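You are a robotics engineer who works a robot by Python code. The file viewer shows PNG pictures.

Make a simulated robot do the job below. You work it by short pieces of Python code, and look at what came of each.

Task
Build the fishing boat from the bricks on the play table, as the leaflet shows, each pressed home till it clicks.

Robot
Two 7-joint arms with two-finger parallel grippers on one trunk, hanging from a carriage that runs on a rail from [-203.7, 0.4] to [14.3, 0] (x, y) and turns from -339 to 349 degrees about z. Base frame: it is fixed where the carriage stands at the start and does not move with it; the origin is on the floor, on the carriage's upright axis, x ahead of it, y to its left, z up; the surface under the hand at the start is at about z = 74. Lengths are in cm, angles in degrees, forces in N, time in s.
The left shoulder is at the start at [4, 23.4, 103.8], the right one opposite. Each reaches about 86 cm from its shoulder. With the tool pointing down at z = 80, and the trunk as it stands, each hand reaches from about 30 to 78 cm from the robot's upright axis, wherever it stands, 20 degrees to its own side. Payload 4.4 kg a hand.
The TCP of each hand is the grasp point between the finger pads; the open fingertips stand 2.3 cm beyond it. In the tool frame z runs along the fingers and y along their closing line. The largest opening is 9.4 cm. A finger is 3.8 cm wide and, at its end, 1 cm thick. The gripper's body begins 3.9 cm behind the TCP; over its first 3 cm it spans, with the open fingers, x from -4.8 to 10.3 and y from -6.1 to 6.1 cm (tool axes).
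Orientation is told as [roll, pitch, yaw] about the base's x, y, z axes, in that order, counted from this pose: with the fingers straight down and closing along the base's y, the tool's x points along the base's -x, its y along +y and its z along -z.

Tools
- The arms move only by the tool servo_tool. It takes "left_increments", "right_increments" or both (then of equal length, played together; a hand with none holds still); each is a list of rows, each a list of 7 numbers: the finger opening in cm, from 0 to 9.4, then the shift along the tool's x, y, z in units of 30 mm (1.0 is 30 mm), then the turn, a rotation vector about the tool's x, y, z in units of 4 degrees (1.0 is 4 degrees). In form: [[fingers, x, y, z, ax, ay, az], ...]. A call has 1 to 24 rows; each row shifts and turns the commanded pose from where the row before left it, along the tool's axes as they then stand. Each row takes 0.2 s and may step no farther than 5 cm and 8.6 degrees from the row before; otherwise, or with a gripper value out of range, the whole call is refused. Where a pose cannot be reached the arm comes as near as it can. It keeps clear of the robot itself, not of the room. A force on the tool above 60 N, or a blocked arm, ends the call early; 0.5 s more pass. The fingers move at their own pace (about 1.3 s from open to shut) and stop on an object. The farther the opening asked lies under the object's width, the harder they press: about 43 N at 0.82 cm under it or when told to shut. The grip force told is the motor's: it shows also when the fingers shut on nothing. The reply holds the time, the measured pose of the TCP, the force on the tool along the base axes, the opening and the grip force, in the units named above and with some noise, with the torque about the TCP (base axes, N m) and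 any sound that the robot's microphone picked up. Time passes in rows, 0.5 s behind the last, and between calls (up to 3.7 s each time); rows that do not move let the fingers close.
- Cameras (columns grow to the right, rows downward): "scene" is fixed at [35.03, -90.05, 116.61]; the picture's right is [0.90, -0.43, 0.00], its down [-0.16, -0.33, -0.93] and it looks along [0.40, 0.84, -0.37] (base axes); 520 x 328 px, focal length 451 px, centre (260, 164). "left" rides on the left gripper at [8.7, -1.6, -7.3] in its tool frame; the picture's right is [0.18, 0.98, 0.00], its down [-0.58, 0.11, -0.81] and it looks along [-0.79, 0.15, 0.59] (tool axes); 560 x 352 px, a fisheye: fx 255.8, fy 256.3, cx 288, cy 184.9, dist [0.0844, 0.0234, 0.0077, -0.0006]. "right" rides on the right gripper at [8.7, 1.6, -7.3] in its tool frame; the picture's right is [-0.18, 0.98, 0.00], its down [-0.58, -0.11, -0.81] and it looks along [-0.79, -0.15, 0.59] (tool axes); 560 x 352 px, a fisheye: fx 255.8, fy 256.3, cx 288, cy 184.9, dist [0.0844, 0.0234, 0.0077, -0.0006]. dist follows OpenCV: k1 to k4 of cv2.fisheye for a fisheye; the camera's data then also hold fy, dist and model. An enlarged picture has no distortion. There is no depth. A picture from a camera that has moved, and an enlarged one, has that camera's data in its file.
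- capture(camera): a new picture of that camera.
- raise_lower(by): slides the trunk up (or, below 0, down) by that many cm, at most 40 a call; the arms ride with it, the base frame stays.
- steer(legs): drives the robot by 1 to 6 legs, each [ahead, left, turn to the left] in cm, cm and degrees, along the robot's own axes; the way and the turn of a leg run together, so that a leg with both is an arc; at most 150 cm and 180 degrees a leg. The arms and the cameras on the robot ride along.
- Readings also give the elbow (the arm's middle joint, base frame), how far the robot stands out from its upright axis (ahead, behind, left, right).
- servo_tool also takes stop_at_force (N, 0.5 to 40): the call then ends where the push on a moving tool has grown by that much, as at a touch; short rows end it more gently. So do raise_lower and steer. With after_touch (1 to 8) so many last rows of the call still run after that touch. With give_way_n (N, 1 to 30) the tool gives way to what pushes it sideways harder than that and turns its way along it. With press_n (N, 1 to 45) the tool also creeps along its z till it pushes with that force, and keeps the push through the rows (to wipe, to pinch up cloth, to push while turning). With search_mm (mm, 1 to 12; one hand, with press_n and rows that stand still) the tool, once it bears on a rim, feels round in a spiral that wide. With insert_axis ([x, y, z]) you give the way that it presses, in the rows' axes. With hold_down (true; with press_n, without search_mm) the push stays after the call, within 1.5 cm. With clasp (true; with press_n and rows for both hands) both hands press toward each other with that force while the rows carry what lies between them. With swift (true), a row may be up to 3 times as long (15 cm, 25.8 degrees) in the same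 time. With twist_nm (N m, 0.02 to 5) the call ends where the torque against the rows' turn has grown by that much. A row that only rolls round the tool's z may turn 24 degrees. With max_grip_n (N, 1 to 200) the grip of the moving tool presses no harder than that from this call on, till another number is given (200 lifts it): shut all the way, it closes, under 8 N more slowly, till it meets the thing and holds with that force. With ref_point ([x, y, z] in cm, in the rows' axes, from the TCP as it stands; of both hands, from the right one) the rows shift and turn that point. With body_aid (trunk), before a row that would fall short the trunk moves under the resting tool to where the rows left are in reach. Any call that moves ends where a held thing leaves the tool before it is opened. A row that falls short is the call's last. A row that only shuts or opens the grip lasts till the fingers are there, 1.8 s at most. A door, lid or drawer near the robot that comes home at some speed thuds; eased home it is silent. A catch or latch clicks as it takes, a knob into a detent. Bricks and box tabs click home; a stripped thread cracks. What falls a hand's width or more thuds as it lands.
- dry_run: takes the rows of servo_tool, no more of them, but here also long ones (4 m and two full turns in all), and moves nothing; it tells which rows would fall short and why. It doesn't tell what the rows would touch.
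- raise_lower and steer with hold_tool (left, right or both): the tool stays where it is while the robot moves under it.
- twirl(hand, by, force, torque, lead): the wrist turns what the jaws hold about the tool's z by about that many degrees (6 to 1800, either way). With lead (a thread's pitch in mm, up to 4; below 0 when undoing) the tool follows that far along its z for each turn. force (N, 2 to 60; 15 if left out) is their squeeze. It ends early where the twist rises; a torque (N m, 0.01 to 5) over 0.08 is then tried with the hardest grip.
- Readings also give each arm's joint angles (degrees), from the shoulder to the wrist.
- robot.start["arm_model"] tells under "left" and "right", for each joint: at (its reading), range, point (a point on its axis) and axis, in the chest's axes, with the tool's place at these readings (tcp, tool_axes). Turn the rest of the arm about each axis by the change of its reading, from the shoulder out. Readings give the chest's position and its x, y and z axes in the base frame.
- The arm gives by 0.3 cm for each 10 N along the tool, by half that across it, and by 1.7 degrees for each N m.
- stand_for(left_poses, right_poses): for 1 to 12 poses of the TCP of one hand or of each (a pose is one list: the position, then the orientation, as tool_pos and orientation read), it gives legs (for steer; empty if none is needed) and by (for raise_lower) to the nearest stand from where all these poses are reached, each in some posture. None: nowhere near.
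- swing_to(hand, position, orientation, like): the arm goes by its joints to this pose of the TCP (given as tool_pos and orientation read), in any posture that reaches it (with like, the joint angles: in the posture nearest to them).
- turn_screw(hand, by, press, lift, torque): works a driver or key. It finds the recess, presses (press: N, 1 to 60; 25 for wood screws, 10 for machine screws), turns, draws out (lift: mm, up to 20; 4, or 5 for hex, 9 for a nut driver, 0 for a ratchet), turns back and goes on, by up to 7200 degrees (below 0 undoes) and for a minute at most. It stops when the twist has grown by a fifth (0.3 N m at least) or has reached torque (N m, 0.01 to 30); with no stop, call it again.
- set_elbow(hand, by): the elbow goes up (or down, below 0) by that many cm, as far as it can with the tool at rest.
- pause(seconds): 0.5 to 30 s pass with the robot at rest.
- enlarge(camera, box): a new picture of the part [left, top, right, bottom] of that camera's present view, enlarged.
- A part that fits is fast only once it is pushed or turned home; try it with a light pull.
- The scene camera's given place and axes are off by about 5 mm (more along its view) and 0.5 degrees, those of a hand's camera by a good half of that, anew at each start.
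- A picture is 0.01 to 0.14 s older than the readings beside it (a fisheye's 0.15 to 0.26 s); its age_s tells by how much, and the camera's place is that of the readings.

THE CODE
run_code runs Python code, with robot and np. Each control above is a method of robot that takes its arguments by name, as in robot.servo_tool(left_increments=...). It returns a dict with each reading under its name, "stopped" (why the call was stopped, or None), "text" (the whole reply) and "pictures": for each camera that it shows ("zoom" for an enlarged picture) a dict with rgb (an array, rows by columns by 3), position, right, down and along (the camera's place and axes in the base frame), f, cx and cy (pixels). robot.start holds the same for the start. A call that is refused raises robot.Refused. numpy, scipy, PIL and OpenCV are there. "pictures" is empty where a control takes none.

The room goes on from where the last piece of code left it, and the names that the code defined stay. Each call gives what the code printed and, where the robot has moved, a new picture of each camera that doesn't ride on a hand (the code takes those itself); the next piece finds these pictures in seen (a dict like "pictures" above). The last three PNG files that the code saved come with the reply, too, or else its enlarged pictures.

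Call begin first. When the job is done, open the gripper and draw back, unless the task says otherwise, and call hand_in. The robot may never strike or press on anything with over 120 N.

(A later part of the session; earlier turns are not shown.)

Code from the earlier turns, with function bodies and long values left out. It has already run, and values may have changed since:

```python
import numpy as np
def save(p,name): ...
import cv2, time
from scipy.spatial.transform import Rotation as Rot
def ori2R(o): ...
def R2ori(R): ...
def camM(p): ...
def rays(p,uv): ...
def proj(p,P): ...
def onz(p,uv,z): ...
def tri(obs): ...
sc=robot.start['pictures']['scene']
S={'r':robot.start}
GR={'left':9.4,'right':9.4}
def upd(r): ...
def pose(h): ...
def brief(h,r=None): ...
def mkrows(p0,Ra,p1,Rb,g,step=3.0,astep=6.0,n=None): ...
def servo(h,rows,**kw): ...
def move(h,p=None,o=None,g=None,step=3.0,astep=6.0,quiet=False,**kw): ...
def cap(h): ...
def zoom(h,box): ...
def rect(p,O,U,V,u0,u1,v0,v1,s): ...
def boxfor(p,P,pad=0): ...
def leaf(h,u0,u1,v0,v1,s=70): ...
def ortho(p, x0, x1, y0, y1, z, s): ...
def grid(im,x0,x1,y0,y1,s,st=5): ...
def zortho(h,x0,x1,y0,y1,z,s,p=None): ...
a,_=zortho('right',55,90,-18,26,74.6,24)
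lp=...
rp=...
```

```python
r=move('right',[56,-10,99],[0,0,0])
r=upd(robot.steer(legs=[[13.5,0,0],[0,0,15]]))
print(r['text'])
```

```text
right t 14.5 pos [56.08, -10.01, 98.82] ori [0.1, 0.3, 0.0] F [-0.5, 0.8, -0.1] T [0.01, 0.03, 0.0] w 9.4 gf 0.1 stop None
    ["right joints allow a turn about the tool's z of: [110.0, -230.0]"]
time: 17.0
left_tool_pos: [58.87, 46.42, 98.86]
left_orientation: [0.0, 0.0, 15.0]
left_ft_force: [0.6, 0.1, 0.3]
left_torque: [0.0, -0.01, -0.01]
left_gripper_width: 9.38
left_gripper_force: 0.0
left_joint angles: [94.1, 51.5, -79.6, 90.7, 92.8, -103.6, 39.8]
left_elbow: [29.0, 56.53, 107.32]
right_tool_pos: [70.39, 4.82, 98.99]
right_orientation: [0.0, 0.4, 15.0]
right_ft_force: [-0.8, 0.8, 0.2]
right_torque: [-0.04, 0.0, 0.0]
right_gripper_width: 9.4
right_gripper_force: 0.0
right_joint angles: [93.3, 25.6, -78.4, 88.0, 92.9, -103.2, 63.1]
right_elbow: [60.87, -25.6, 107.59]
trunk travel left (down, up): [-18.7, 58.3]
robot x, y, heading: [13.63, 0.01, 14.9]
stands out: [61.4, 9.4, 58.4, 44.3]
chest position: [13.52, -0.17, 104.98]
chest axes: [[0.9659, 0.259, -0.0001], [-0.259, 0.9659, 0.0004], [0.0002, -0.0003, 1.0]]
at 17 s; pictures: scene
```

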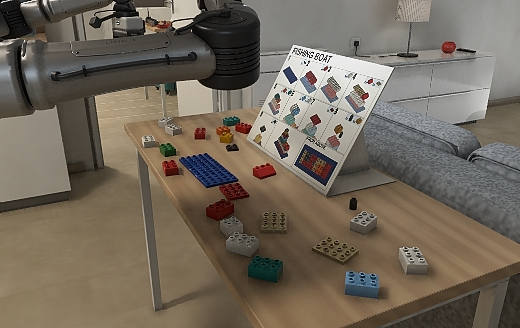

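```python
r=move('right',[67.5,4,92],[0,0,90])
r=move('right',[67.5,4,84],[0,0,90])
r=upd(robot.pause(seconds=0.5)); brief('right')
p=cap('right'); save(np.rot90(p['rgb'],2),'a.png')
a,zz=zortho('right',62,74,-3,13,75.0,60,p); save(a,'b.png'); save(np.rot90(zz['rgb'],2),'c.png')
print({k:v for k,v in zz.items() if k!='rgb'})
for i in range(5): print(repr(cap('right')['position']*1.0), cap('right')['along']*100)
```

```text
right t 20.1 pos [67.53, 3.87, 91.99] ori [-0.1, 0.3, 89.9] F [-0.2, -0.7, -0.1] T [0.02, 0.0, -0.03] w 9.4 gf 0.0 stop None
    ["right joints allow a turn about the tool's z of: [180.0, -160.0]"]
right t 21.3 pos [67.48, 4.26, 83.93] ori [-0.3, -0.2, 90.4] F [-0.5, 0.5, 1.0] T [0.0, 0.03, 0.0] w 9.4 gf 0.2 stop None
    ["right joints allow a turn about the tool's z of: [180.0, -160.0]"]
right t 21.8 pos [67.47, 4.24, 83.96] ori [-0.3, -0.2, 90.4] F [0.8, 0.0, -1.1] T [0.04, 0.02, 0.01] w 9.4 gf 0.1 stop None
{'position': array([65.77, -4.59, 91.3 ]), 'right': array([-0.98,  0.18, -0.  ]), 'down': array([0.1 , 0.58, 0.81]), 'along': array([ 0.15,  0.8 , -0.59]), 'f': 561.9, 'cx': 359.0, 'cy': 553.0, 'age_s': 0.245}
array([65.77, -4.59, 91.3 ]) [ 14.69  79.55 -58.78]
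array([65.77, -4.59, 91.3 ]) [ 14.69  79.55 -58.78]
array([65.77, -4.59, 91.3 ]) [ 14.69  79.55 -58.78]
array([65.77, -4.59, 91.3 ]) [ 14.69  79.55 -58.78]
array([65.77, -4.59, 91.3 ]) [ 14.69  79.55 -58.78]
at 22 s; pictures: scene, a.png, b.png, c.png
```

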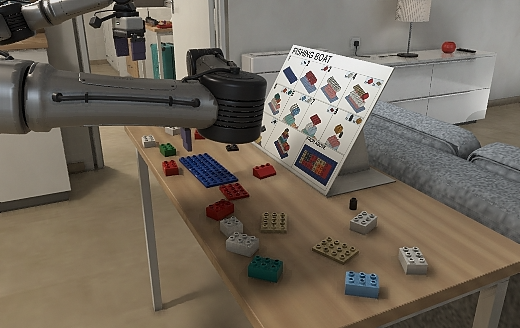

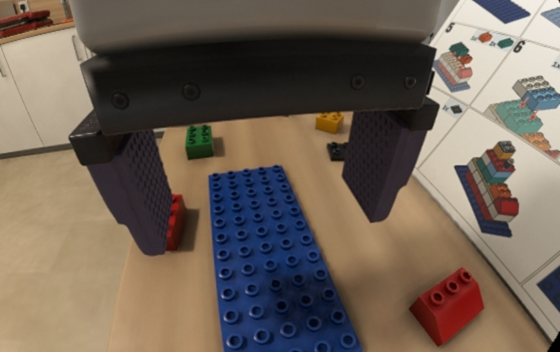

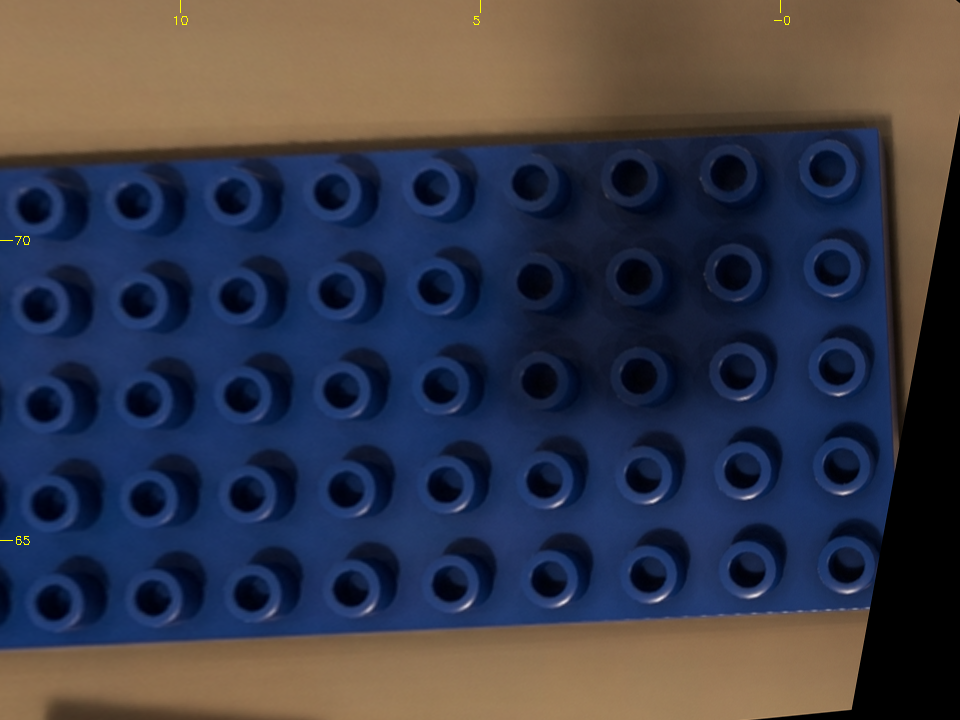

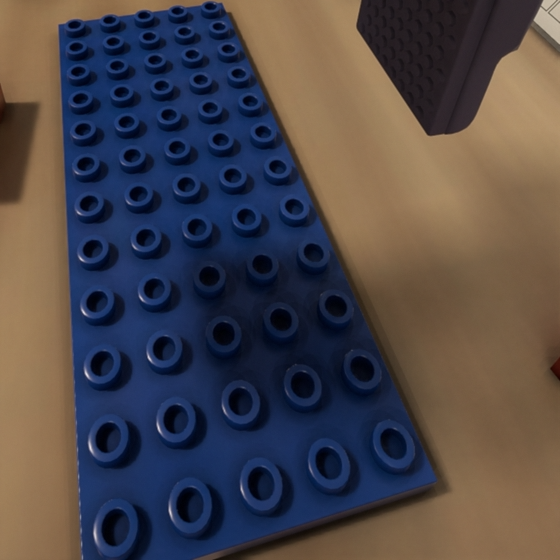

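```python
PL=np.array([67.7,8.0,2.7])  # rough plate x,y,yaw
def Rz(a): return Rot.from_euler('z',a,degrees=True).as_matrix()
def platestuds(pl,z):
    # local: X = rows (toward +x), Y = columns (toward +y)
    P=np.array([[(i-2)*1.6,(5.5-c)*1.6,0] for c in range(12) for i in range(5)])
    return P@Rz(pl[2]).T+[pl[0],pl[1],z]
def still(h,t=0.5):
    return upd(robot.pause(seconds=t))
def views_around(h,C,size=130):
    p=cap(h); uv=proj(p,C)[0]
    u0=int(np.clip(uv[0]-size/2,0,560-size)); v0=int(np.clip(uv[1]-size/2,0,352-size))
    return p,zoom(h,[u0,v0,u0+size,v0+size])
CAL={'right':[],'left':[]}
def calview(h,pos,o):
    move(h,pos,o,quiet=True); still(h); brief(h)
    p=cap(h)
    for box in ([215,0,385,170],[120,0,250,110],[340,0,470,100]):
        z=zoom(h,box); z['tool']=pose(h); CAL[h].append(z)
for pos,o in [([67.5,9,81],[0,0,90]),([67.5,6,88],[0,0,90]),([68,8,84],[0,0,135]),([68,8,83],[0,0,175]),([67,8,84],[0,0,45]),([67,8,82],[0,0,0]),([66,8,84],[0,0,-40]),([68,10,84],[0,15,90]),([68,6,84],[15,0,90]),([67.5,9,80],[0,0,93])]:
    calview('right',pos,o)
save(np.vstack([np.hstack([cv2.resize(CAL['right'][3*(5*j+i)]['rgb'],(280,280)) for i in range(5)]) for j in range(2)]),'a.png')
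```

```text
right t 23.1 pos [67.42, 9.11, 81.06] ori [0.3, -0.4, 89.8] F [0.5, 0.5, -0.3] T [0.0, 0.02, 0.0] w 9.4 gf 0.1 stop None
right t 24.8 pos [67.62, 6.03, 87.83] ori [0.0, 0.2, 89.8] F [-0.6, -0.8, 0.2] T [-0.03, 0.02, 0.0] w 9.4 gf 0.1 stop None
right t 27.3 pos [67.95, 7.8, 84.03] ori [0.1, 0.2, 135.2] F [0.5, 0.0, -0.2] T [-0.03, -0.02, -0.01] w 9.4 gf 0.0 stop None
right t 29.6 pos [68.09, 8.1, 82.98] ori [-0.1, -0.2, 175.0] F [-0.4, 0.1, -0.8] T [0.01, -0.05, 0.0] w 9.4 gf 0.0 stop None
right t 34.9 pos [66.86, 7.83, 84.12] ori [-0.3, -0.2, 45.1] F [0.7, -0.1, 0.2] T [0.01, -0.01, -0.03] w 9.4 gf 0.1 stop None
right t 37.3 pos [66.87, 8.03, 81.91] ori [0.1, 0.2, -0.2] F [0.1, -0.2, -0.2] T [0.0, 0.0, -0.02] w 9.4 gf 0.1 stop None
right t 39.6 pos [66.21, 8.08, 84.06] ori [0.1, 0.3, -40.0] F [0.7, 0.4, -0.2] T [0.0, 0.0, -0.01] w 9.4 gf 0.1 stop None
right t 44.9 pos [67.95, 10.13, 83.97] ori [-0.2, 15.4, 90.0] F [0.1, -0.1, -0.3] T [-0.01, -0.03, 0.01] w 9.4 gf 0.2 stop None
right t 46.6 pos [68.14, 5.9, 83.94] ori [15.4, 0.0, 90.1] F [0.8, 0.3, 0.5] T [0.01, 0.0, 0.0] w 9.4 gf 0.1 stop None
right t 48.1 pos [67.18, 9.13, 80.12] ori [-0.3, 0.1, 92.8] F [-0.2, 0.3, 0.5] T [-0.02, 0.0, 0.01] w 9.4 gf 0.0 stop None
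at 48 s; pictures: scene, a.png
```

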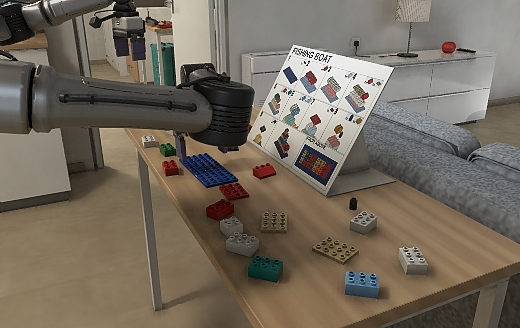

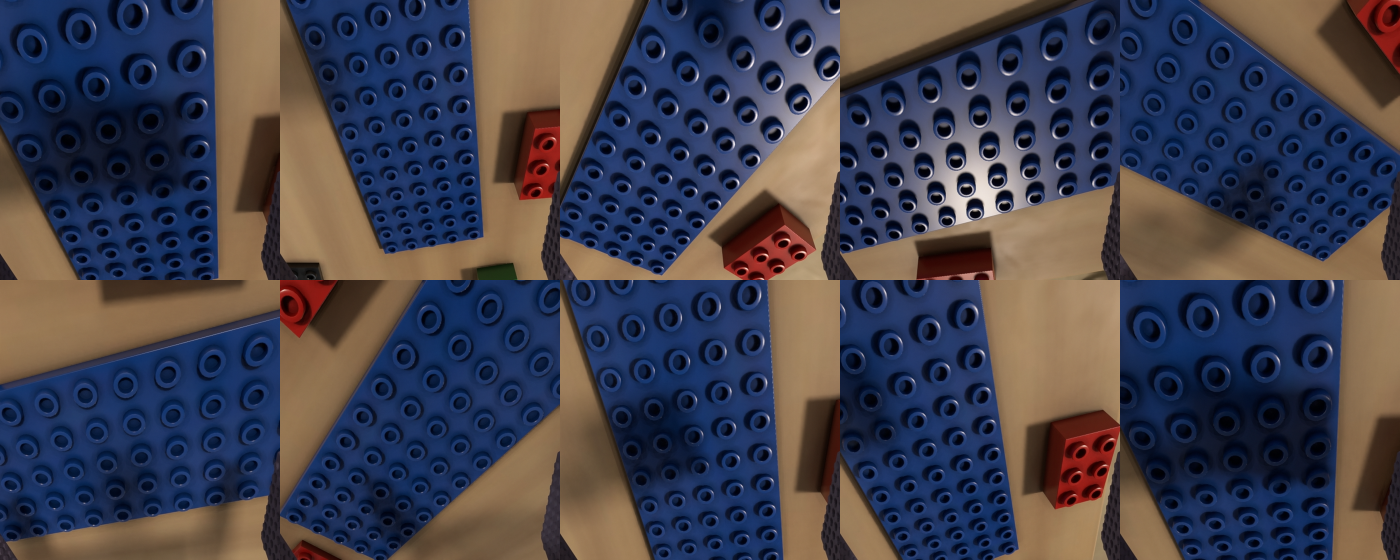

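```python
from scipy.optimize import least_squares
SS=50
RIN,ROUT=0.30,0.475
def ringk(r,sig=0.022):
    n=int(0.62*SS); yy,xx=np.mgrid[-n:n+1,-n:n+1]/SS; rr=np.hypot(xx,yy); th=np.arctan2(yy,xx)
    w=np.exp(-0.5*((rr-r)/sig)**2); w/=w.sum()
    return (w*np.cos(2*th)).astype(np.float32),(w*np.sin(2*th)).astype(np.float32)
def ringmap(im,rin=None,rout=None):
    f=np.log(im.astype(np.float32)+12)
    f=cv2.GaussianBlur(f,(0,0),0.9)
    gx=cv2.Sobel(f,cv2.CV_32F,1,0)/8; gy=cv2.Sobel(f,cv2.CV_32F,0,1)/8
    a=(gx*gx-gy*gy).sum(2); b=(2*gx*gy).sum(2); m2=(gx*gx+gy*gy).sum(2)
    nrm=1/(m2+0.015**2)
    a*=nrm; b*=nrm
    w=np.minimum(1,np.sqrt(m2)/0.12)**0.5; a*=w; b*=w
    out=0
    for r in (rin or RIN,rout or ROUT):
        kc,ks=ringk(r); out=out+cv2.filter2D(a,-1,kc)+cv2.filter2D(b,-1,ks)
    return out/2
def subpk(m,i,j):
    def o(a,b,c):
        d=a-2*b+c; return 0 if d>=0 else np.clip(0.5*(a-c)/d,-1,1)
    return j+o(m[i,j-1],m[i,j],m[i,j+1]), i+o(m[i-1,j],m[i,j],m[i+1,j])
def findstud(p,P,U=np.array([1.,0,0]),V=np.array([0,1.,0]),rad=0.3):
    H,W=p['rgb'].shape[:2]
    if (P-p['position'])@p['along']<2: return None
    e=proj(p,[P+0.5*U,P-0.5*U,P+0.5*V,P-0.5*V])
    if e.min()<1 or e[:,0].max()>W-2 or e[:,1].max()>H-2: return None
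    hw=round((rad+0.7)*SS)/SS
    im=rect(p,P,U,V,-hw,hw,-hw,hw,SS); m=ringmap(im)
    yy,xx=np.mgrid[:m.shape[0],:m.shape[1]]/SS-hw
    mm=np.where(np.hypot(xx,yy)<=rad,m,-9); i,j=np.unravel_index(mm.argmax(),mm.shape)
    u,v=subpk(m,i,j); Q=P+(u/SS-hw)*U+(v/SS-hw)*V
    return proj(p,Q)[0],m[i,j],Q
DEL={'left':np.zeros(6),'right':np.zeros(6)}
def corr(p,d):
    q=dict(p); M=camM(p); U_,_,Vt=np.linalg.svd(M); M=U_@Vt
    q['position']=np.array(p['position'])+d[:3]@M
    M2=Rot.from_rotvec(d[3:],degrees=True).as_matrix()@M
    q['right'],q['down'],q['along']=M2; return q
def drawring(im,p,P,U=np.array([1.,0,0]),V=np.array([0,1.,0]),col=(0,255,0),rs=None):
    t=np.linspace(0,2*np.pi,14)[:-1,None]
    for r in rs or (ROUT,):
        for uv in proj(p,P+r*np.cos(t)*U+r*np.sin(t)*V): 
            if np.all(np.abs(uv)<3000): cv2.circle(im,(int(round(uv[0]*16)),int(round(uv[1]*16))),8,col,-1,cv2.LINE_AA,4)
ims=[]
for k in (0,6,15):
    p=CAL['right'][k]; im=p['rgb'].copy(); scs=[]
    for P in platestuds(PL,75.1):
        f=findstud(p,P,rad=0.6)
        if f: drawring(im,p,f[2],rs=(RIN,ROUT)); scs.append(f[1])
    print(np.array(scs)); ims.append(im)
save(np.hstack(ims),'a.png')
```

```text
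[0.88 0.89 0.85 0.81 0.87 0.87 0.87 0.82 0.85 0.89 0.86 0.85 0.86 0.81 0.79 0.75 0.78 0.8  0.79 0.74 0.88 0.88 0.81 0.78 0.75 0.88 0.9  0.9  0.92 0.86 0.89
 0.91 0.93 0.81 0.91 0.9 ]
[0.86 0.85 0.85 0.85 0.86 0.84 0.85 0.83 0.85 0.84 0.85 0.84 0.85 0.82 0.83 0.82 0.84 0.82 0.79 0.81 0.82 0.81 0.82 0.8  0.79 0.81 0.82 0.84 0.81 0.8  0.79
 0.83 0.84 0.85 0.82 0.82 0.84 0.86 0.87 0.85 0.81 0.85 0.82 0.84 0.84]
[0.87 0.84 0.85 0.79 0.82 0.91 0.87 0.83 0.9  0.86 0.91 0.87 0.84 0.84 0.82 0.91 0.87 0.86 0.85 0.81 0.87 0.86 0.85 0.87 0.82 0.89 0.85 0.84 0.83 0.79 0.84
 0.84 0.81 0.78 0.82 0.88 0.84 0.79]
at 48 s; pictures: a.png
```

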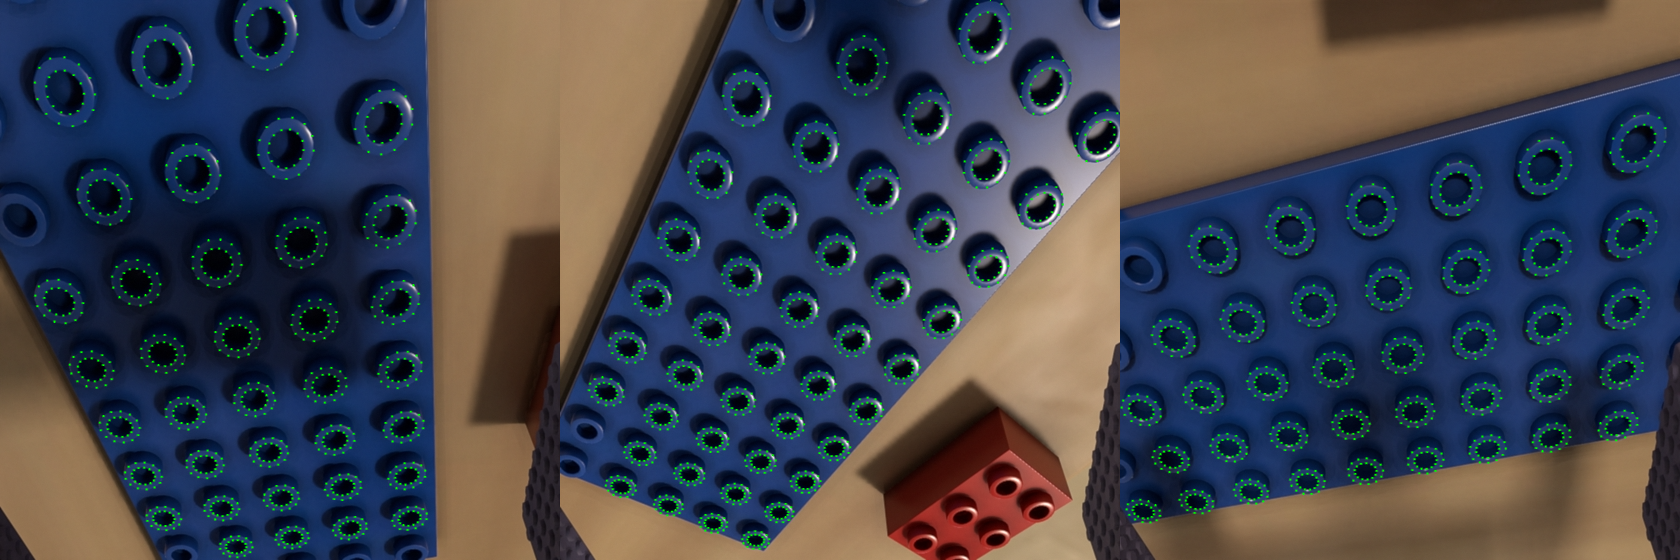

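```python
def calibrate(h,pl0,z0,d0,rad=0.6,freepitch=False):
    obs=[]
    for k,p in enumerate(CAL[h]):
        q=corr(p,d0); ids=[];uv=[]
        for i,P in enumerate(platestuds(pl0,z0)):
            f=findstud(q,P,rad=rad)
            if f and f[1]>0.6: ids.append(i); uv.append(f[0])
        if ids: obs.append((k,np.array(ids),np.array(uv)))
    def res(x,split=False):
        P=platestuds(x[6:9],x[9]); 
        if freepitch: c=P.mean(0); P=c+(P-c)*x[10]
        out=[]
        for k,ids,uv in obs:
            q=corr(CAL[h][k],x[:6]); dist=np.linalg.norm(P[ids]-q['position'],axis=1)
            out.append((proj(q,P[ids])-uv)/q['f']*dist[:,None])
        return out if split else np.concatenate(out).ravel()
    s=least_squares(res,np.r_[d0,pl0,z0,1.0],loss='soft_l1',f_scale=0.02)
    for (k,ids,uv),e in zip(obs,res(s.x,True)):
        if k%3==0: print(k,len(ids),'mean mm',e.mean(0)*10,'sd',e.std(0)*10)
    print(np.round(s.x,3).tolist()); return s.x
x=calibrate('right',PL,75.1,np.zeros(6),freepitch=True)
x=calibrate('right',x[6:9],x[9],x[:6],rad=0.25)
```

```text
0 36 mean mm [ 0.82 -0.25] sd [0.31 0.5 ]
3 48 mean mm [-1.06 -1.43] sd [0.27 0.06]
6 45 mean mm [ 0.26 -0.4 ] sd [0.2  0.11]
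9 36 mean mm [-0.39  0.36] sd [0.26 0.41]
12 44 mean mm [0.72 1.82] sd [0.21 0.22]
15 38 mean mm [0.08 0.05] sd [0.3  0.23]
18 47 mean mm [-0.34 -0.03] sd [0.34 0.18]
21 41 mean mm [-0.25  0.23] sd [0.14 0.07]
24 43 mean mm [0.19 0.31] sd [0.13 0.37]
27 33 mean mm [-0.35 -1.03] sd [0.51 0.7 ]
[-0.387, -0.411, 1.047, -0.322, -1.108, 1.49, 67.657, 7.822, 4.769, 75.205, 0.957]
0 23 mean mm [ 0.61 -0.04] sd [0.25 0.24]
3 43 mean mm [-0.52 -0.86] sd [0.4  0.37]
6 41 mean mm [ 0.32 -0.16] sd [0.31 0.23]
9 34 mean mm [-0.34  0.22] sd [0.29 0.24]
12 20 mean mm [1.08 2.22] sd [0.09 0.22]
15 30 mean mm [ 0.21 -0.03] sd [0.38 0.23]
18 40 mean mm [-0.28  0.1 ] sd [0.18 0.18]
21 33 mean mm [-0.27  1.21] sd [0.14 0.09]
24 36 mean mm [0.49 0.02] sd [0.19 0.11]
27 28 mean mm [-0.36 -0.74] sd [0.41 0.33]
[-0.259, -0.398, 0.552, -0.136, -0.485, 1.393, 67.679, 7.814, 4.247, 74.993, 1.0]
at 48 s; pictures: none, as the robot has not moved
```

```python
def perview(h,k0,pl,z,d0):
    obs=[]
    for k in range(k0,k0+3):
        q=corr(CAL[h][k],d0); ids=[];uv=[]
        for i,P in enumerate(platestuds(pl,z)):
            f=findstud(q,P,rad=0.6)
            if f and f[1]>0.7: ids.append(i); uv.append(f[0])
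        if ids: obs.append((k,np.array(ids),np.array(uv)))
    return obs
OBS=[perview('right',k,PL,75.1,np.zeros(6)) for k in range(0,30,3)]
for obs in OBS:
    def res(x):
        P=platestuds([0,0,0],0)@Rot.from_euler('xyz',x[3:],degrees=True).as_matrix().T+x[:3]
        out=[]
        for k,ids,uv in obs:
            q=CAL['right'][k]; dist=np.linalg.norm(P[ids]-q['position'],axis=1)
            out.append((proj(q,P[ids])-uv)/q['f']*dist[:,None])
        return np.concatenate(out).ravel()
    s=least_squares(res,[67.7,8,75.1,0,0,2.7],loss='soft_l1',f_scale=0.01)
    t=CAL['right'][obs[0][0]]['tool']
    print(t[0],R2ori(t[1]),[len(o[1]) for o in obs],s.x,'rms mm',np.round(10*np.median(np.abs(s.fun))*1.48,3))
```

```text
[67.42  9.11 81.06] [ 0.3 -0.4 89.8] [36, 8] [67.43  7.76 75.53  0.02 -0.2   2.7 ] rms mm 0.036
[67.62  6.03 87.83] [-0.   0.2 89.8] [48, 4] [67.29  7.9  75.57  0.1  -0.07  2.74] rms mm 0.018
[67.95  7.8  84.03] [  0.1   0.2 135.2] [45, 3, 8] [67.47  7.6  75.53  0.22 -0.02  2.71] rms mm 0.049
[68.09  8.1  82.98] [ -0.1  -0.2 175. ] [30, 12] [67.68  7.47 75.54  0.52  0.16  2.72] rms mm 0.085
[66.86  7.83 84.12] [-0.3 -0.2 45.1] [44, 19, 5] [67.33  7.81 75.5  -0.06 -0.13  2.79] rms mm 0.045
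[66.87  8.03 81.91] [ 0.1  0.2 -0.2] [38, 10, 15] [67.67  8.07 75.51 -0.21 -0.14  2.78] rms mm 0.025
[66.21  8.08 84.06] [  0.1   0.3 -40. ] [46, 1, 13] [67.86  8.1  75.61 -0.16  0.07  2.74] rms mm 0.022
[67.95 10.13 83.97] [-0.2 15.4 90. ] [41, 3] [67.32  7.84 75.54  0.08 -0.17  2.78] rms mm 0.026
[68.14  5.9  83.94] [15.4  0.  90.1] [42, 13] [67.61  7.69 75.63  0.07 -0.17  2.73] rms mm 0.022
[67.18  9.13 80.12] [-0.3  0.1 92.8] [33, 7] [67.35  7.84 75.55  0.13 -0.12  2.65] rms mm 0.04
at 48 s; pictures: none, as the robot has not moved
```

```python
def E(a): return Rot.from_euler('xyz',a,degrees=True).as_matrix()
def calib2(h,OBS,pl0):
    n=len(OBS)
    def res(x):
        P=platestuds(x[6:9],x[9]); out=[x[:3]/0.3,x[3:6]/0.3]
        for j,obs in enumerate(OBS):
            e=x[10+6*j:16+6*j]; out+= [e[:3]/0.1,e[3:]/0.1]
            t=CAL[h][obs[0][0]]['tool'][0]
            Pj=(P-t)@E(e[3:]).T+t+e[:3]
            for k,ids,uv in obs:
                q=corr(CAL[h][k],x[:6]); dist=np.linalg.norm(Pj[ids]-q['position'],axis=1)
                r=((proj(q,Pj[ids])-uv)/q['f']*dist[:,None]).ravel()/0.015
                out.append(r/np.sqrt(1+np.abs(r)))
        return np.concatenate(out)
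    s=least_squares(res,np.r_[np.zeros(6),pl0,np.zeros(6*n)])
    C=np.linalg.inv(s.jac.T@s.jac)
    print(s.x[:10],'\nsd',np.sqrt(np.diag(C))[:10]); print(s.x[10:].reshape(-1,6)); return s.x
x=calib2('right',OBS,[67.7,7.8,2.7,75.5]); DEL['right']=x[:6]; PL=x[6:9]; ZS=x[9]
def fitpose(pics,Ploc,x0,rad=0.5,thr=0.65,free=(0,1,2,5),prior=None,it=2):
    # x = [x,y,z,roll,pitch,yaw] of local frame; Ploc stud-top centres
    x=np.array(x0,float); free=list(free)
    for n in range(it):
        R=E(x[3:]); P=Ploc@R.T+x[:3]; obs=[]
        for q in pics:
            ids=[];uv=[]
            for i in range(len(P)):
                f=findstud(q,P[i],R[:,0],R[:,1],rad if n==0 else 0.2)
                if f and f[1]>thr: ids.append(i); uv.append(f[0])
            if ids: obs.append((q,np.array(ids),np.array(uv)))
        if not obs: return None,0,9
        def res(v,pri=True):
            y=x.copy(); y[free]=v; P=Ploc@E(y[3:]).T+y[:3]
            o=[((proj(q,P[ids])-uv)/q['f']*np.linalg.norm(P[ids]-q['position'],axis=1)[:,None]).ravel() for q,ids,uv in obs]
            if prior is not None and pri: o.append((y-np.array(x0))[free]/np.array(prior)[free]*0.005)
            return np.concatenate(o)
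        s=least_squares(res,x[free],loss='soft_l1',f_scale=0.01); x[free]=s.x
    e=res(s.x,False)
    return x,len(e)//2,float(np.sqrt(np.mean(e**2))*10)
def cz(h,box):
    z=corr(zoom(h,box),DEL[h]); z['tool']=pose(h); return z
PLOC=platestuds([0,0,0],0)
def seeplate():
    z=cz('right',[230,0,390,160]); x,n,e=fitpose([z],PLOC,[PL[0],PL[1],ZS,0,0,PL[2]])
    t=pose('right')[0]; return t,t-x[:3]+[PL[0],PL[1],ZS],x[5]
def shift(h,d,n=1,**kw):
    p0,Ra=pose(h); return servo(h,mkrows(p0,Ra,p0+np.array(d,float),Ra,GR[h],n=n),**kw)
t0,v0,_=seeplate(); c=np.zeros(3)
for d in [(0.1,0,0),(0.1,0,0),(0.1,0,0),(-0.1,0,0),(-0.1,0,0),(-0.1,0,0),(0,0.1,0),(0,0.1,0),(0,-0.1,0),(0,-0.1,0),(0,0,-1),(0,0,-1),(0,0,1),(0,0,1)]:
    shift('right',d); c+=d; t,v,yw=seeplate(); print('cmd',c,'read',t-t0,'vis',v-v0,round(yw,2),S['r']['right_orientation'])
```

```text
[-0.31 -0.16  0.27 -0.13 -0.08 -0.12 67.66  7.8   2.73 75.23] 
sd [0.05 0.17 0.13 0.04 0.19 0.15 0.04 0.04 0.24 0.21]
[[ 0.06  0.01 -0.02 -0.04 -0.01 -0.03]
 [-0.09  0.12  0.02  0.01  0.06 -0.01]
 [-0.01  0.02 -0.01  0.01  0.02 -0.03]
 [ 0.02 -0.05  0.01  0.11  0.02  0.05]
 [-0.1  -0.16 -0.04 -0.01  0.04  0.04]
 [ 0.04 -0.02 -0.04 -0.03 -0.03  0.04]
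 [ 0.04  0.06  0.06  0.02  0.01 -0.  ]
 [-0.06 -0.01 -0.01 -0.01  0.01 -0.  ]
 [ 0.13 -0.07  0.01 -0.01 -0.01  0.01]
 [-0.02  0.1   0.01  0.02  0.03 -0.08]]
cmd [0.1 0.  0. ] read [ 0.31  0.1  -0.05] vis [ 0.18  0.18 -0.16] 2.69 [-0.3, 0.1, 92.8]
cmd [0.2 0.  0. ] read [ 0.26 -0.13 -0.09] vis [ 0.08  0.16 -0.06] 2.78 [-0.3, 0.1, 92.8]
cmd [0.3 0.  0. ] read [ 0.54 -0.02 -0.07] vis [ 0.39  0.05 -0.07] 2.6 [-0.3, 0.1, 92.8]
cmd [0.2 0.  0. ] read [ 0.32 -0.09 -0.01] vis [ 0.45 -0.07  0.05] 2.75 [-0.3, 0.1, 92.8]
cmd [0.1 0.  0. ] read [ 0.21 -0.05  0.  ] vis [ 0.26 -0.03  0.08] 2.68 [-0.3, 0.1, 92.8]
cmd [0. 0. 0.] read [ 0.2  -0.04 -0.01] vis [ 0.18 -0.    0.07] 2.71 [-0.3, 0.1, 92.8]
cmd [0.  0.1 0. ] read [ 0.2  -0.04 -0.01] vis [0.19 0.   0.08] 2.69 [-0.3, 0.1, 92.8]
cmd [0.  0.2 0. ] read [0.15 0.03 0.  ] vis [ 0.15  0.03 -0.1 ] 2.75 [-0.3, 0.1, 92.8]
cmd [0.  0.1 0. ] read [0.18 0.02 0.01] vis [0.08 0.02 0.1 ] 2.67 [-0.3, 0.1, 92.8]
cmd [0. 0. 0.] read [ 0.23 -0.19 -0.08] vis [ 0.32  0.09 -0.19] 2.74 [-0.3, 0.1, 92.8]
cmd [ 0.  0. -1.] read [ 0.12 -0.14 -1.17] vis [ 0.04 -0.04 -1.01] 2.77 [-0.3, 0.1, 92.8]
cmd [ 0.  0. -2.] read [ 0.09 -0.14 -2.12] vis [ 0.08  0.06 -1.69] 2.6 [-0.3, 0.1, 92.8]
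cmd [ 0.  0. -1.] read [ 0.27 -0.11 -1.07] vis [ 0.33  0.05 -1.2 ] 2.68 [-0.3, 0.1, 92.8]
cmd [0. 0. 0.] read [ 0.11 -0.06 -0.24] vis [ 0.03 -0.02 -1.01] 2.69 [-0.3, 0.1, 92.8]
at 55 s; pictures: scene, 167_zoom.png, 169_zoom.png, 171_zoom.png
```

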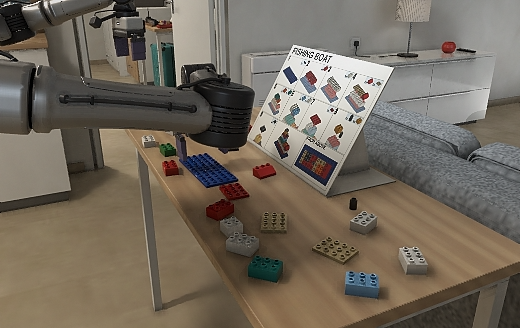

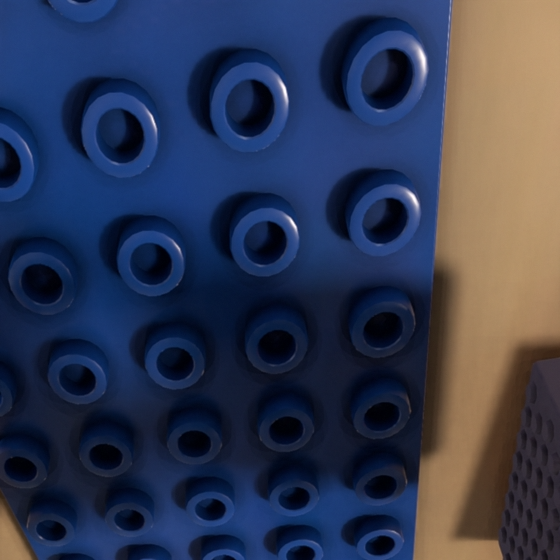

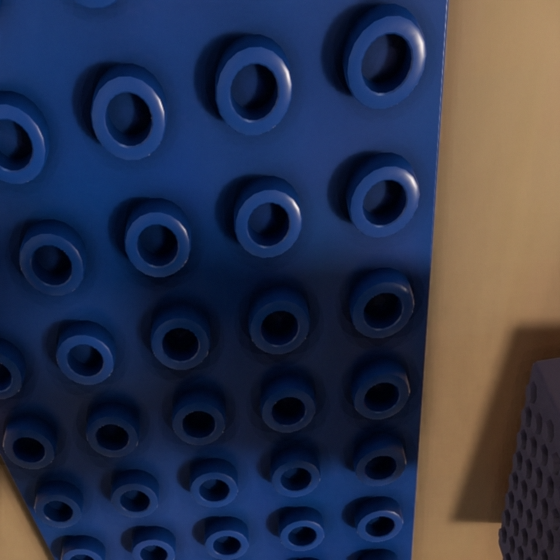

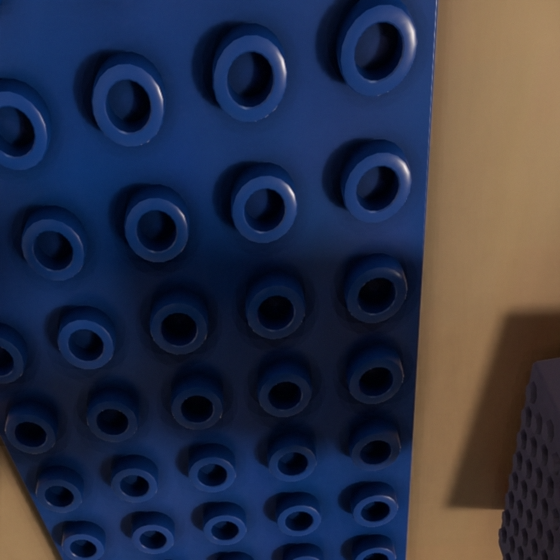

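```python
for i in range(5):
    still('right'); t,v,yw=seeplate(); print('rest',S['r']['time'],t,v,round(yw,2),S['r']['right_orientation'],S['r']['chest position'])
t0,v0,_=seeplate(); c=np.zeros(3)
for d in [(0.1,0,0),(0.1,0,0),(0.1,0,0),(-0.1,0,0),(-0.1,0,0),(-0.1,0,0),(0,0.1,0),(0,0.1,0),(0,-0.1,0),(0,-0.1,0),(0,0,-1),(0,0,-1),(0,0,1),(0,0,1),(0,0,0),(0,0,0)]:
    shift('right',d); still('right'); c+=d; t,v,yw=seeplate(); print(S['r']['time'],'cmd',c,'read',t-t0,'vis',v-v0,round(yw,2),S['r']['right_orientation'],S['r']['chest position'])
save(np.zeros((8,8,3),np.uint8),'a.png')
```

```text
rest 55.6 [67.28  9.07 79.89] [67.23  9.01 79.74] 2.73 [-0.3, 0.1, 92.8] [13.56, -0.07, 104.4]
rest 56.1 [67.27  9.07 79.89] [67.23  9.01 79.74] 2.72 [-0.3, 0.1, 92.8] [13.55, -0.07, 104.4]
rest 56.6 [67.27  9.08 79.89] [67.23  9.01 79.74] 2.72 [-0.3, 0.1, 92.8] [13.55, -0.06, 104.4]
rest 57.1 [67.27  9.07 79.89] [67.23  9.01 79.74] 2.72 [-0.3, 0.1, 92.8] [13.55, -0.06, 104.4]
rest 57.6 [67.27  9.07 79.89] [67.23  9.01 79.74] 2.72 [-0.3, 0.1, 92.8] [13.55, -0.06, 104.4]
58.6 cmd [0.1 0.  0. ] read [ 0.15 -0.03  0.16] vis [0.09 0.07 0.27] 2.78 [-0.3, 0.1, 92.8] [13.55, -0.07, 104.4]
59.5 cmd [0.2 0.  0. ] read [0.36 0.08 0.24] vis [0.4  0.14 0.48] 2.71 [-0.3, 0.1, 92.8] [13.55, -0.06, 104.4]
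60.5 cmd [0.3 0.  0. ] read [0.41 0.04 0.23] vis [0.38 0.24 0.32] 2.71 [-0.3, 0.1, 92.8] [13.55, -0.06, 104.4]
61.4 cmd [0.2 0.  0. ] read [0.4  0.   0.18] vis [0.43 0.1  0.35] 2.75 [-0.3, 0.1, 92.8] [13.55, -0.07, 104.4]
62.5 cmd [0.1 0.  0. ] read [0.21 0.25 0.12] vis [0.24 0.27 0.31] 2.68 [-0.3, 0.1, 92.8] [13.55, -0.06, 104.4]
63.4 cmd [0. 0. 0.] read [0.08 0.03 0.11] vis [0.19 0.13 0.19] 2.68 [-0.3, 0.1, 92.8] [13.55, -0.07, 104.4]
64.2 cmd [0.  0.1 0. ] read [0.08 0.04 0.11] vis [0.18 0.14 0.19] 2.68 [-0.3, 0.1, 92.8] [13.55, -0.06, 104.4]
65.2 cmd [0.  0.2 0. ] read [0.09 0.04 0.15] vis [0.17 0.02 0.26] 2.58 [-0.3, 0.1, 92.8] [13.55, -0.06, 104.4]
65.9 cmd [0.  0.1 0. ] read [0.09 0.03 0.15] vis [0.18 0.04 0.26] 2.59 [-0.3, 0.1, 92.8] [13.55, -0.07, 104.4]
67.0 cmd [0. 0. 0.] read [0.05 0.01 0.11] vis [0.13 0.02 0.05] 2.75 [-0.3, 0.1, 92.8] [13.55, -0.07, 104.4]
68.1 cmd [ 0.  0. -1.] read [ 0.04 -0.22 -0.76] vis [ 0.04 -0.15 -0.65] 2.64 [-0.3, 0.1, 92.8] [13.55, -0.06, 104.4]
69.4 cmd [ 0.  0. -2.] read [ 0.07 -0.11 -1.73] vis [ 0.1  -0.01 -1.68] 2.68 [-0.3, 0.1, 92.8] [13.55, -0.07, 104.4]
70.5 cmd [ 0.  0. -1.] read [ 0.   -0.06 -0.82] vis [-0.09  0.04 -0.63] 2.71 [-0.3, 0.1, 92.8] [13.55, -0.07, 104.4]
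71.6 cmd [0. 0. 0.] read [ 0.05 -0.02  0.2 ] vis [0.08 0.12 0.33] 2.7 [-0.3, 0.1, 92.8] [13.55, -0.06, 104.4]
72.3 cmd [0. 0. 0.] read [ 0.04 -0.02  0.19] vis [0.08 0.13 0.33] 2.7 [-0.3, 0.1, 92.8] [13.55, -0.07, 104.4]
73.1 cmd [0. 0. 0.] read [ 0.04 -0.02  0.19] vis [0.08 0.13 0.33] 2.69 [-0.3, 0.1, 92.8] [13.55, -0.06, 104.4]
at 73 s; pictures: scene, a.png
```

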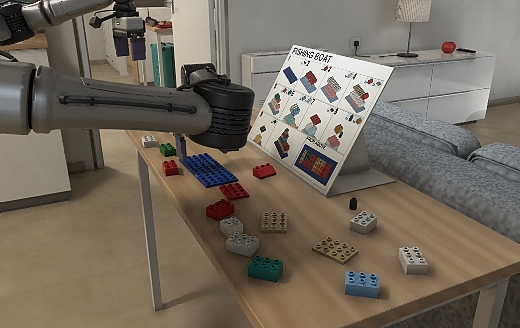

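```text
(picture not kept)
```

```python
move('right',[76.5,8,81],[0,0,90],g=4.8); still('right',1.0); brief('right')
p=cap('right'); save(np.rot90(p['rgb'],2),'a.png')
uv=proj(sc,pose('right')[0])[0]; save(zoom('scene',[uv[0]-44,uv[1]-30,uv[0]+44,uv[1]+25]),'b.png')
def zrows(h,n): return [[GR[h],0,0,0,0,0,0]]*n
move('right',[76.5,8,77.6],[0,0,90]); still('right'); brief('right')
def seeplate2():
    z=cz('right',[380,0,560,180]); x,n,e=fitpose([z],PLOC,[PL[0],PL[1],ZS,0,0,PL[2]])
    t=pose('right')[0]; return t,t-x[:3]+[PL[0],PL[1],ZS],x[5],n,e
print(seeplate2())
r=servo('right',zrows('right',3),press_n=4); brief('right'); still('right'); brief('right'); print(seeplate2())
save(np.rot90(cap('right')['rgb'],2),'c.png')
```

```text
right t 74.4 pos [76.44, 7.99, 81.03] ori [0.2, -0.3, 90.2] F [-0.4, 0.7, -0.4] T [-0.02, 0.04, 0.0] w 4.83 gf 0.0 stop None
    ["right joints allow a turn about the tool's z of: [200.0, -140.0]"]
right t 75.4 pos [76.41, 7.99, 81.02] ori [-0.1, -0.4, 90.2] F [0.3, 0.0, -0.5] T [0.03, 0.03, 0.0] w 4.83 gf 0.1 stop None
right t 76.2 pos [76.61, 7.96, 77.64] ori [0.2, 0.0, 90.2] F [-0.8, -0.8, -0.2] T [-0.05, 0.01, 0.03] w 4.83 gf 0.1 stop None
    ["right joints allow a turn about the tool's z of: [200.0, -140.0]"]
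right t 76.7 pos [76.56, 7.89, 77.5] ori [0.1, 0.0, 90.2] F [0.0, -0.3, 0.9] T [0.0, 0.01, -0.01] w 4.83 gf 0.0 stop None
(array([76.56,  7.89, 77.5 ]), array([76.57,  7.88, 77.65]), np.float64(2.7637529177051183), 40, 0.0904646073426371)
right t 77.6 pos [76.66, 7.9, 77.06] ori [0.1, 0.0, 90.2] F [-0.8, -0.2, 0.8] T [0.03, -0.01, -0.01] w 4.83 gf 0.1 stop None
    ["right joints allow a turn about the tool's z of: [200.0, -140.0]"]
right t 78.1 pos [76.66, 7.91, 77.06] ori [0.1, 0.0, 90.2] F [-0.4, 0.2, -0.2] T [-0.03, 0.01, 0.0] w 4.83 gf 0.2 stop None
(array([76.66,  7.91, 77.06]), array([76.67,  7.87, 77.03]), np.float64(2.6522966572527773), 38, 0.08097797278689471)
at 78 s; pictures: scene, a.png, b.png, c.png
```

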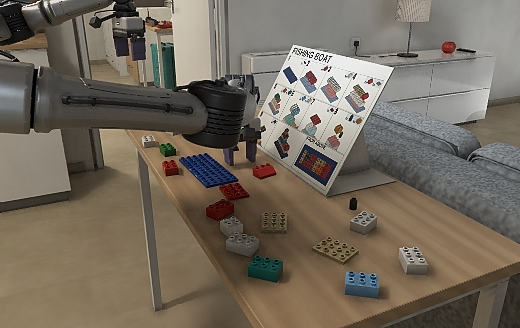

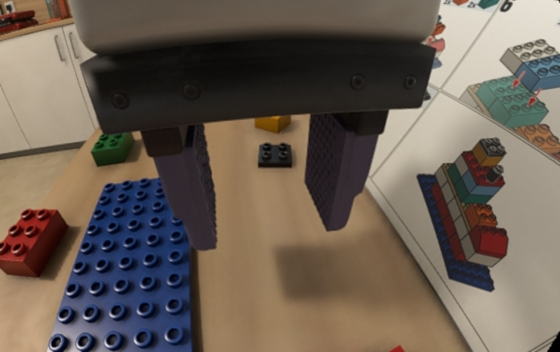

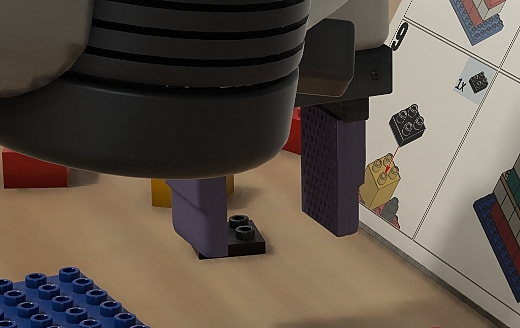

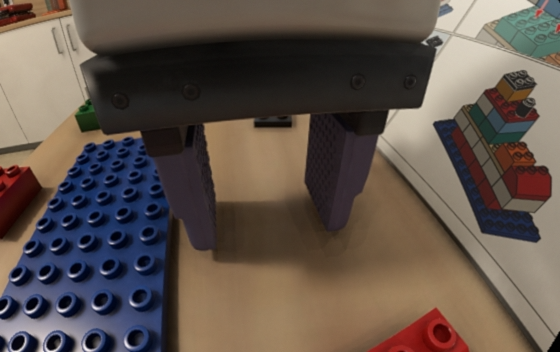

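```python
r=servo('right',zrows('right',12),press_n=4); brief('right'); still('right'); brief('right'); print(seeplate2()); print(S['r']['right_elbow'])
p=cap('right')
z1=cz('right',[200,90,290,190]); z2=cz('right',[320,70,410,170])
save(np.hstack([np.rot90(z2['rgb'],2),np.rot90(z1['rgb'],2)]),'a.png')
def toolpt(h,v):
    t,R=pose(h); return t+np.atleast_2d(v)@R.T
t,R=pose('right')
ims=[]
for z,sg in ((z1,-1),(z2,1)):
    im=np.ascontiguousarray(rect(z,t+R@np.array([0,sg*2.415,0]),R[:,0],R[:,2],-3,3,-2,3.5,100))
    for a in range(-3,4): cv2.line(im,((a+3)*100,0),((a+3)*100,550),(0,255,0),1); cv2.line(im,(0,(a+2)*100),(600,(a+2)*100),(0,255,0),1)
    ims.append(np.clip(im*1.8,0,255).astype(np.uint8))
save(np.hstack(ims),'b.png')
```

```text
right t 80.7 pos [76.66, 7.84, 76.24] ori [0.1, 0.0, 90.2] F [1.1, -0.7, 4.3] T [0.04, -0.01, 0.0] w 4.83 gf 0.0 stop None
    ["right joints allow a turn about the tool's z of: [200.0, -140.0]"]
right t 81.2 pos [76.66, 7.84, 76.24] ori [0.1, 0.0, 90.2] F [0.9, -1.1, 4.7] T [-0.01, -0.01, -0.04] w 4.83 gf 0.0 stop None
(array([76.66,  7.84, 76.24]), array([76.55,  7.89, 76.24]), np.float64(2.717898525926036), 33, 0.07501330593958787)
[60.19, -20.02, 96.01]
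at 81 s; pictures: scene, a.png, b.png
```

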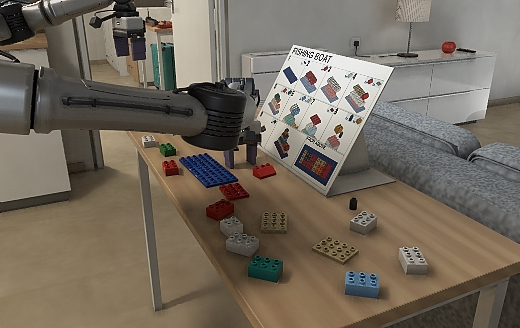

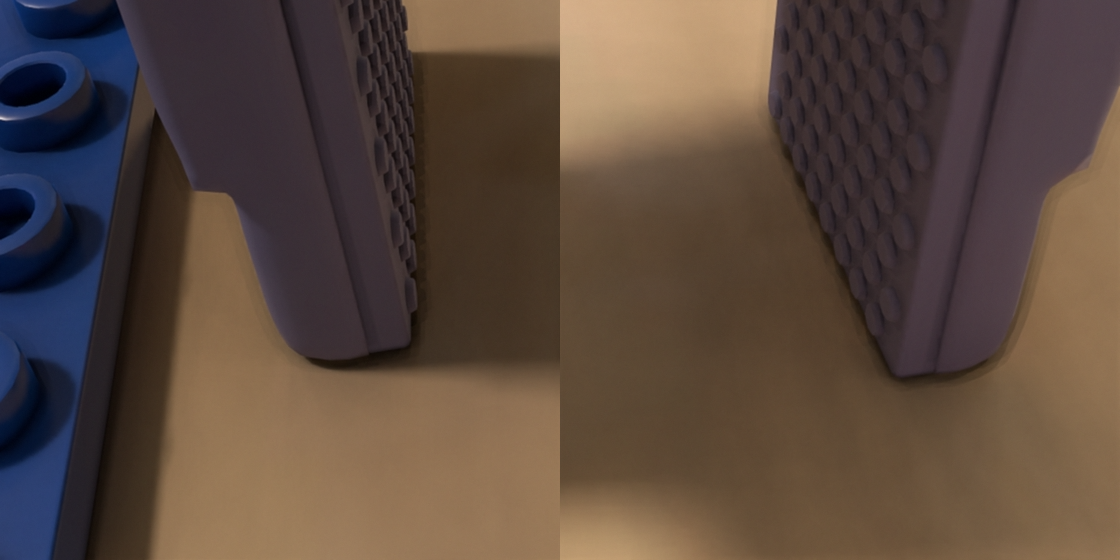

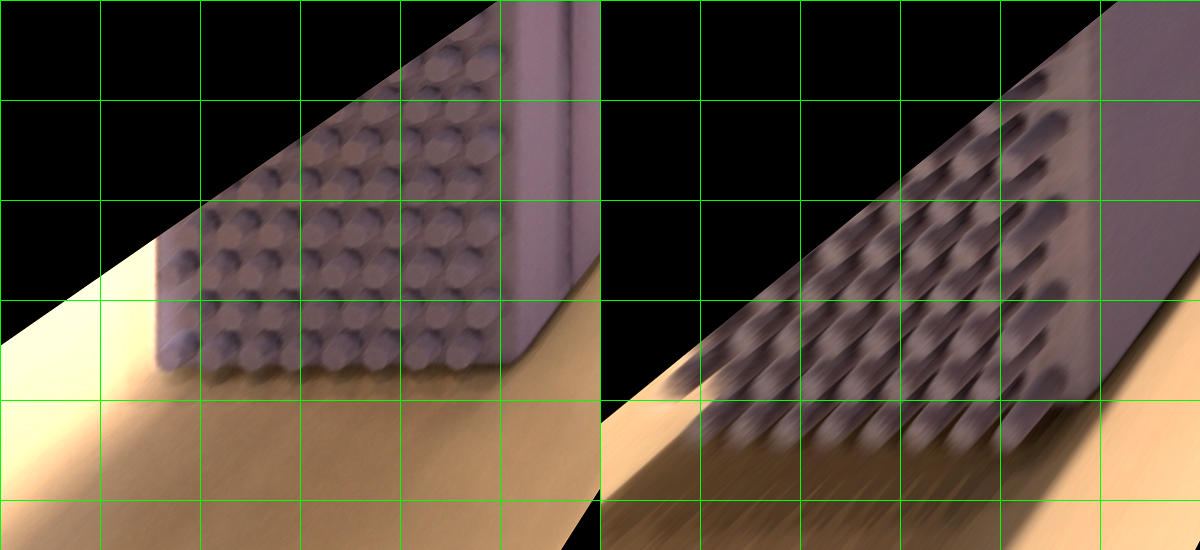

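```python
move('right',[76.5,8,82],[0,0,90],quiet=True)
move('right',[60.7,11.2,81],[0,0,-3],g=7.0); still('right')
SH=0.36; HB=1.92; HP=0.64
def part(nx,ny,h,mask=None):
    st=np.array([[(i-(nx-1)/2)*1.6,((ny-1)/2-c)*1.6,h+SH] for c in range(ny) for i in range(nx) if mask is None or c in mask])
    return dict(nx=nx,ny=ny,h=h,st=st)
B23=part(3,2,HB); B22=part(2,2,HB); P34=part(3,4,HP); P22=part(2,2,HP); SLP=part(3,2,HB,mask=[0]); RND=part(1,1,HB); BASE=part(5,12,HP)
def drawbox(im,p,pt,x,col=(0,255,0)):
    R=E(x[3:]); a,b,h=pt['nx']*.8,pt['ny']*.8,pt['h']
    C=np.array([[sx*a,sy*b,z] for z in (0,h) for sx,sy in ((1,1),(1,-1),(-1,-1),(-1,1))])@R.T+x[:3]
    for i,j in [(0,1),(1,2),(2,3),(3,0),(4,5),(5,6),(6,7),(7,4),(0,4),(1,5),(2,6),(3,7)]:
        Q=np.linspace(C[i],C[j],int(np.linalg.norm(C[i]-C[j])*6)+2); Q=Q[(Q-p['position'])@p['along']>1]
        for uv in proj(p,Q) if len(Q) else []:
            if np.all(np.abs(uv)<3000): cv2.circle(im,(int(uv[0]*16),int(uv[1]*16)),8,col,-1,cv2.LINE_AA,4)
def drawpart(im,p,pt,x,col=(0,255,0)):
    R=E(x[3:]); drawbox(im,p,pt,x,col)
    for P in pt['st']@R.T+x[:3]:
        if (P-p['position'])@p['along']>1: drawring(im,p,P,R[:,0],R[:,1],col)
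def czat(h,C,size=110):
    p=corr(cap(h),DEL[h]); uv=proj(p,C)[0]
    u0=int(np.clip(uv[0]-size/2,0,560-size)); v0=int(np.clip(uv[1]-size/2,0,352-size))
    return cz(h,[u0,v0,u0+size,v0+size])
z=czat('right',[60.7,11.2,75.5],130)
xb,n,e=fitpose([z],B23['st'],[60.7,11.2,74.2,0,0,87],rad=0.75); print(xb,n,e)
z2=czat('right',[66,11.2,75],130)
xp,n,e=fitpose([z2],BASE['st'],[PL[0],PL[1],74.2,0,0,PL[2]]); print(xp,n,e)
im=z['rgb'].copy(); drawpart(im,z,B23,xb); im2=z2['rgb'].copy(); drawpart(im2,z2,BASE,xp)
save(cv2.resize(np.hstack([np.rot90(im,2),np.rot90(im2,2)]),None,fx=1.5,fy=1.5,interpolation=cv2.INTER_CUBIC),'a.png')
```

```text
right t 85.6 pos [60.54, 11.11, 80.83] ori [0.1, 0.1, -3.0] F [0.1, -1.0, 0.7] T [-0.05, 0.0, 0.01] w 7.02 gf 0.1 stop None
    ["right joints allow a turn about the tool's z of: [80.0, -270.0]"]
[61.04 10.78 74.34  0.    0.   84.71] 3 0.025179639045412594
[67.8   7.93 74.29  0.    0.    2.76] 32 0.03253599631043613
at 86 s; pictures: scene, a.png
```

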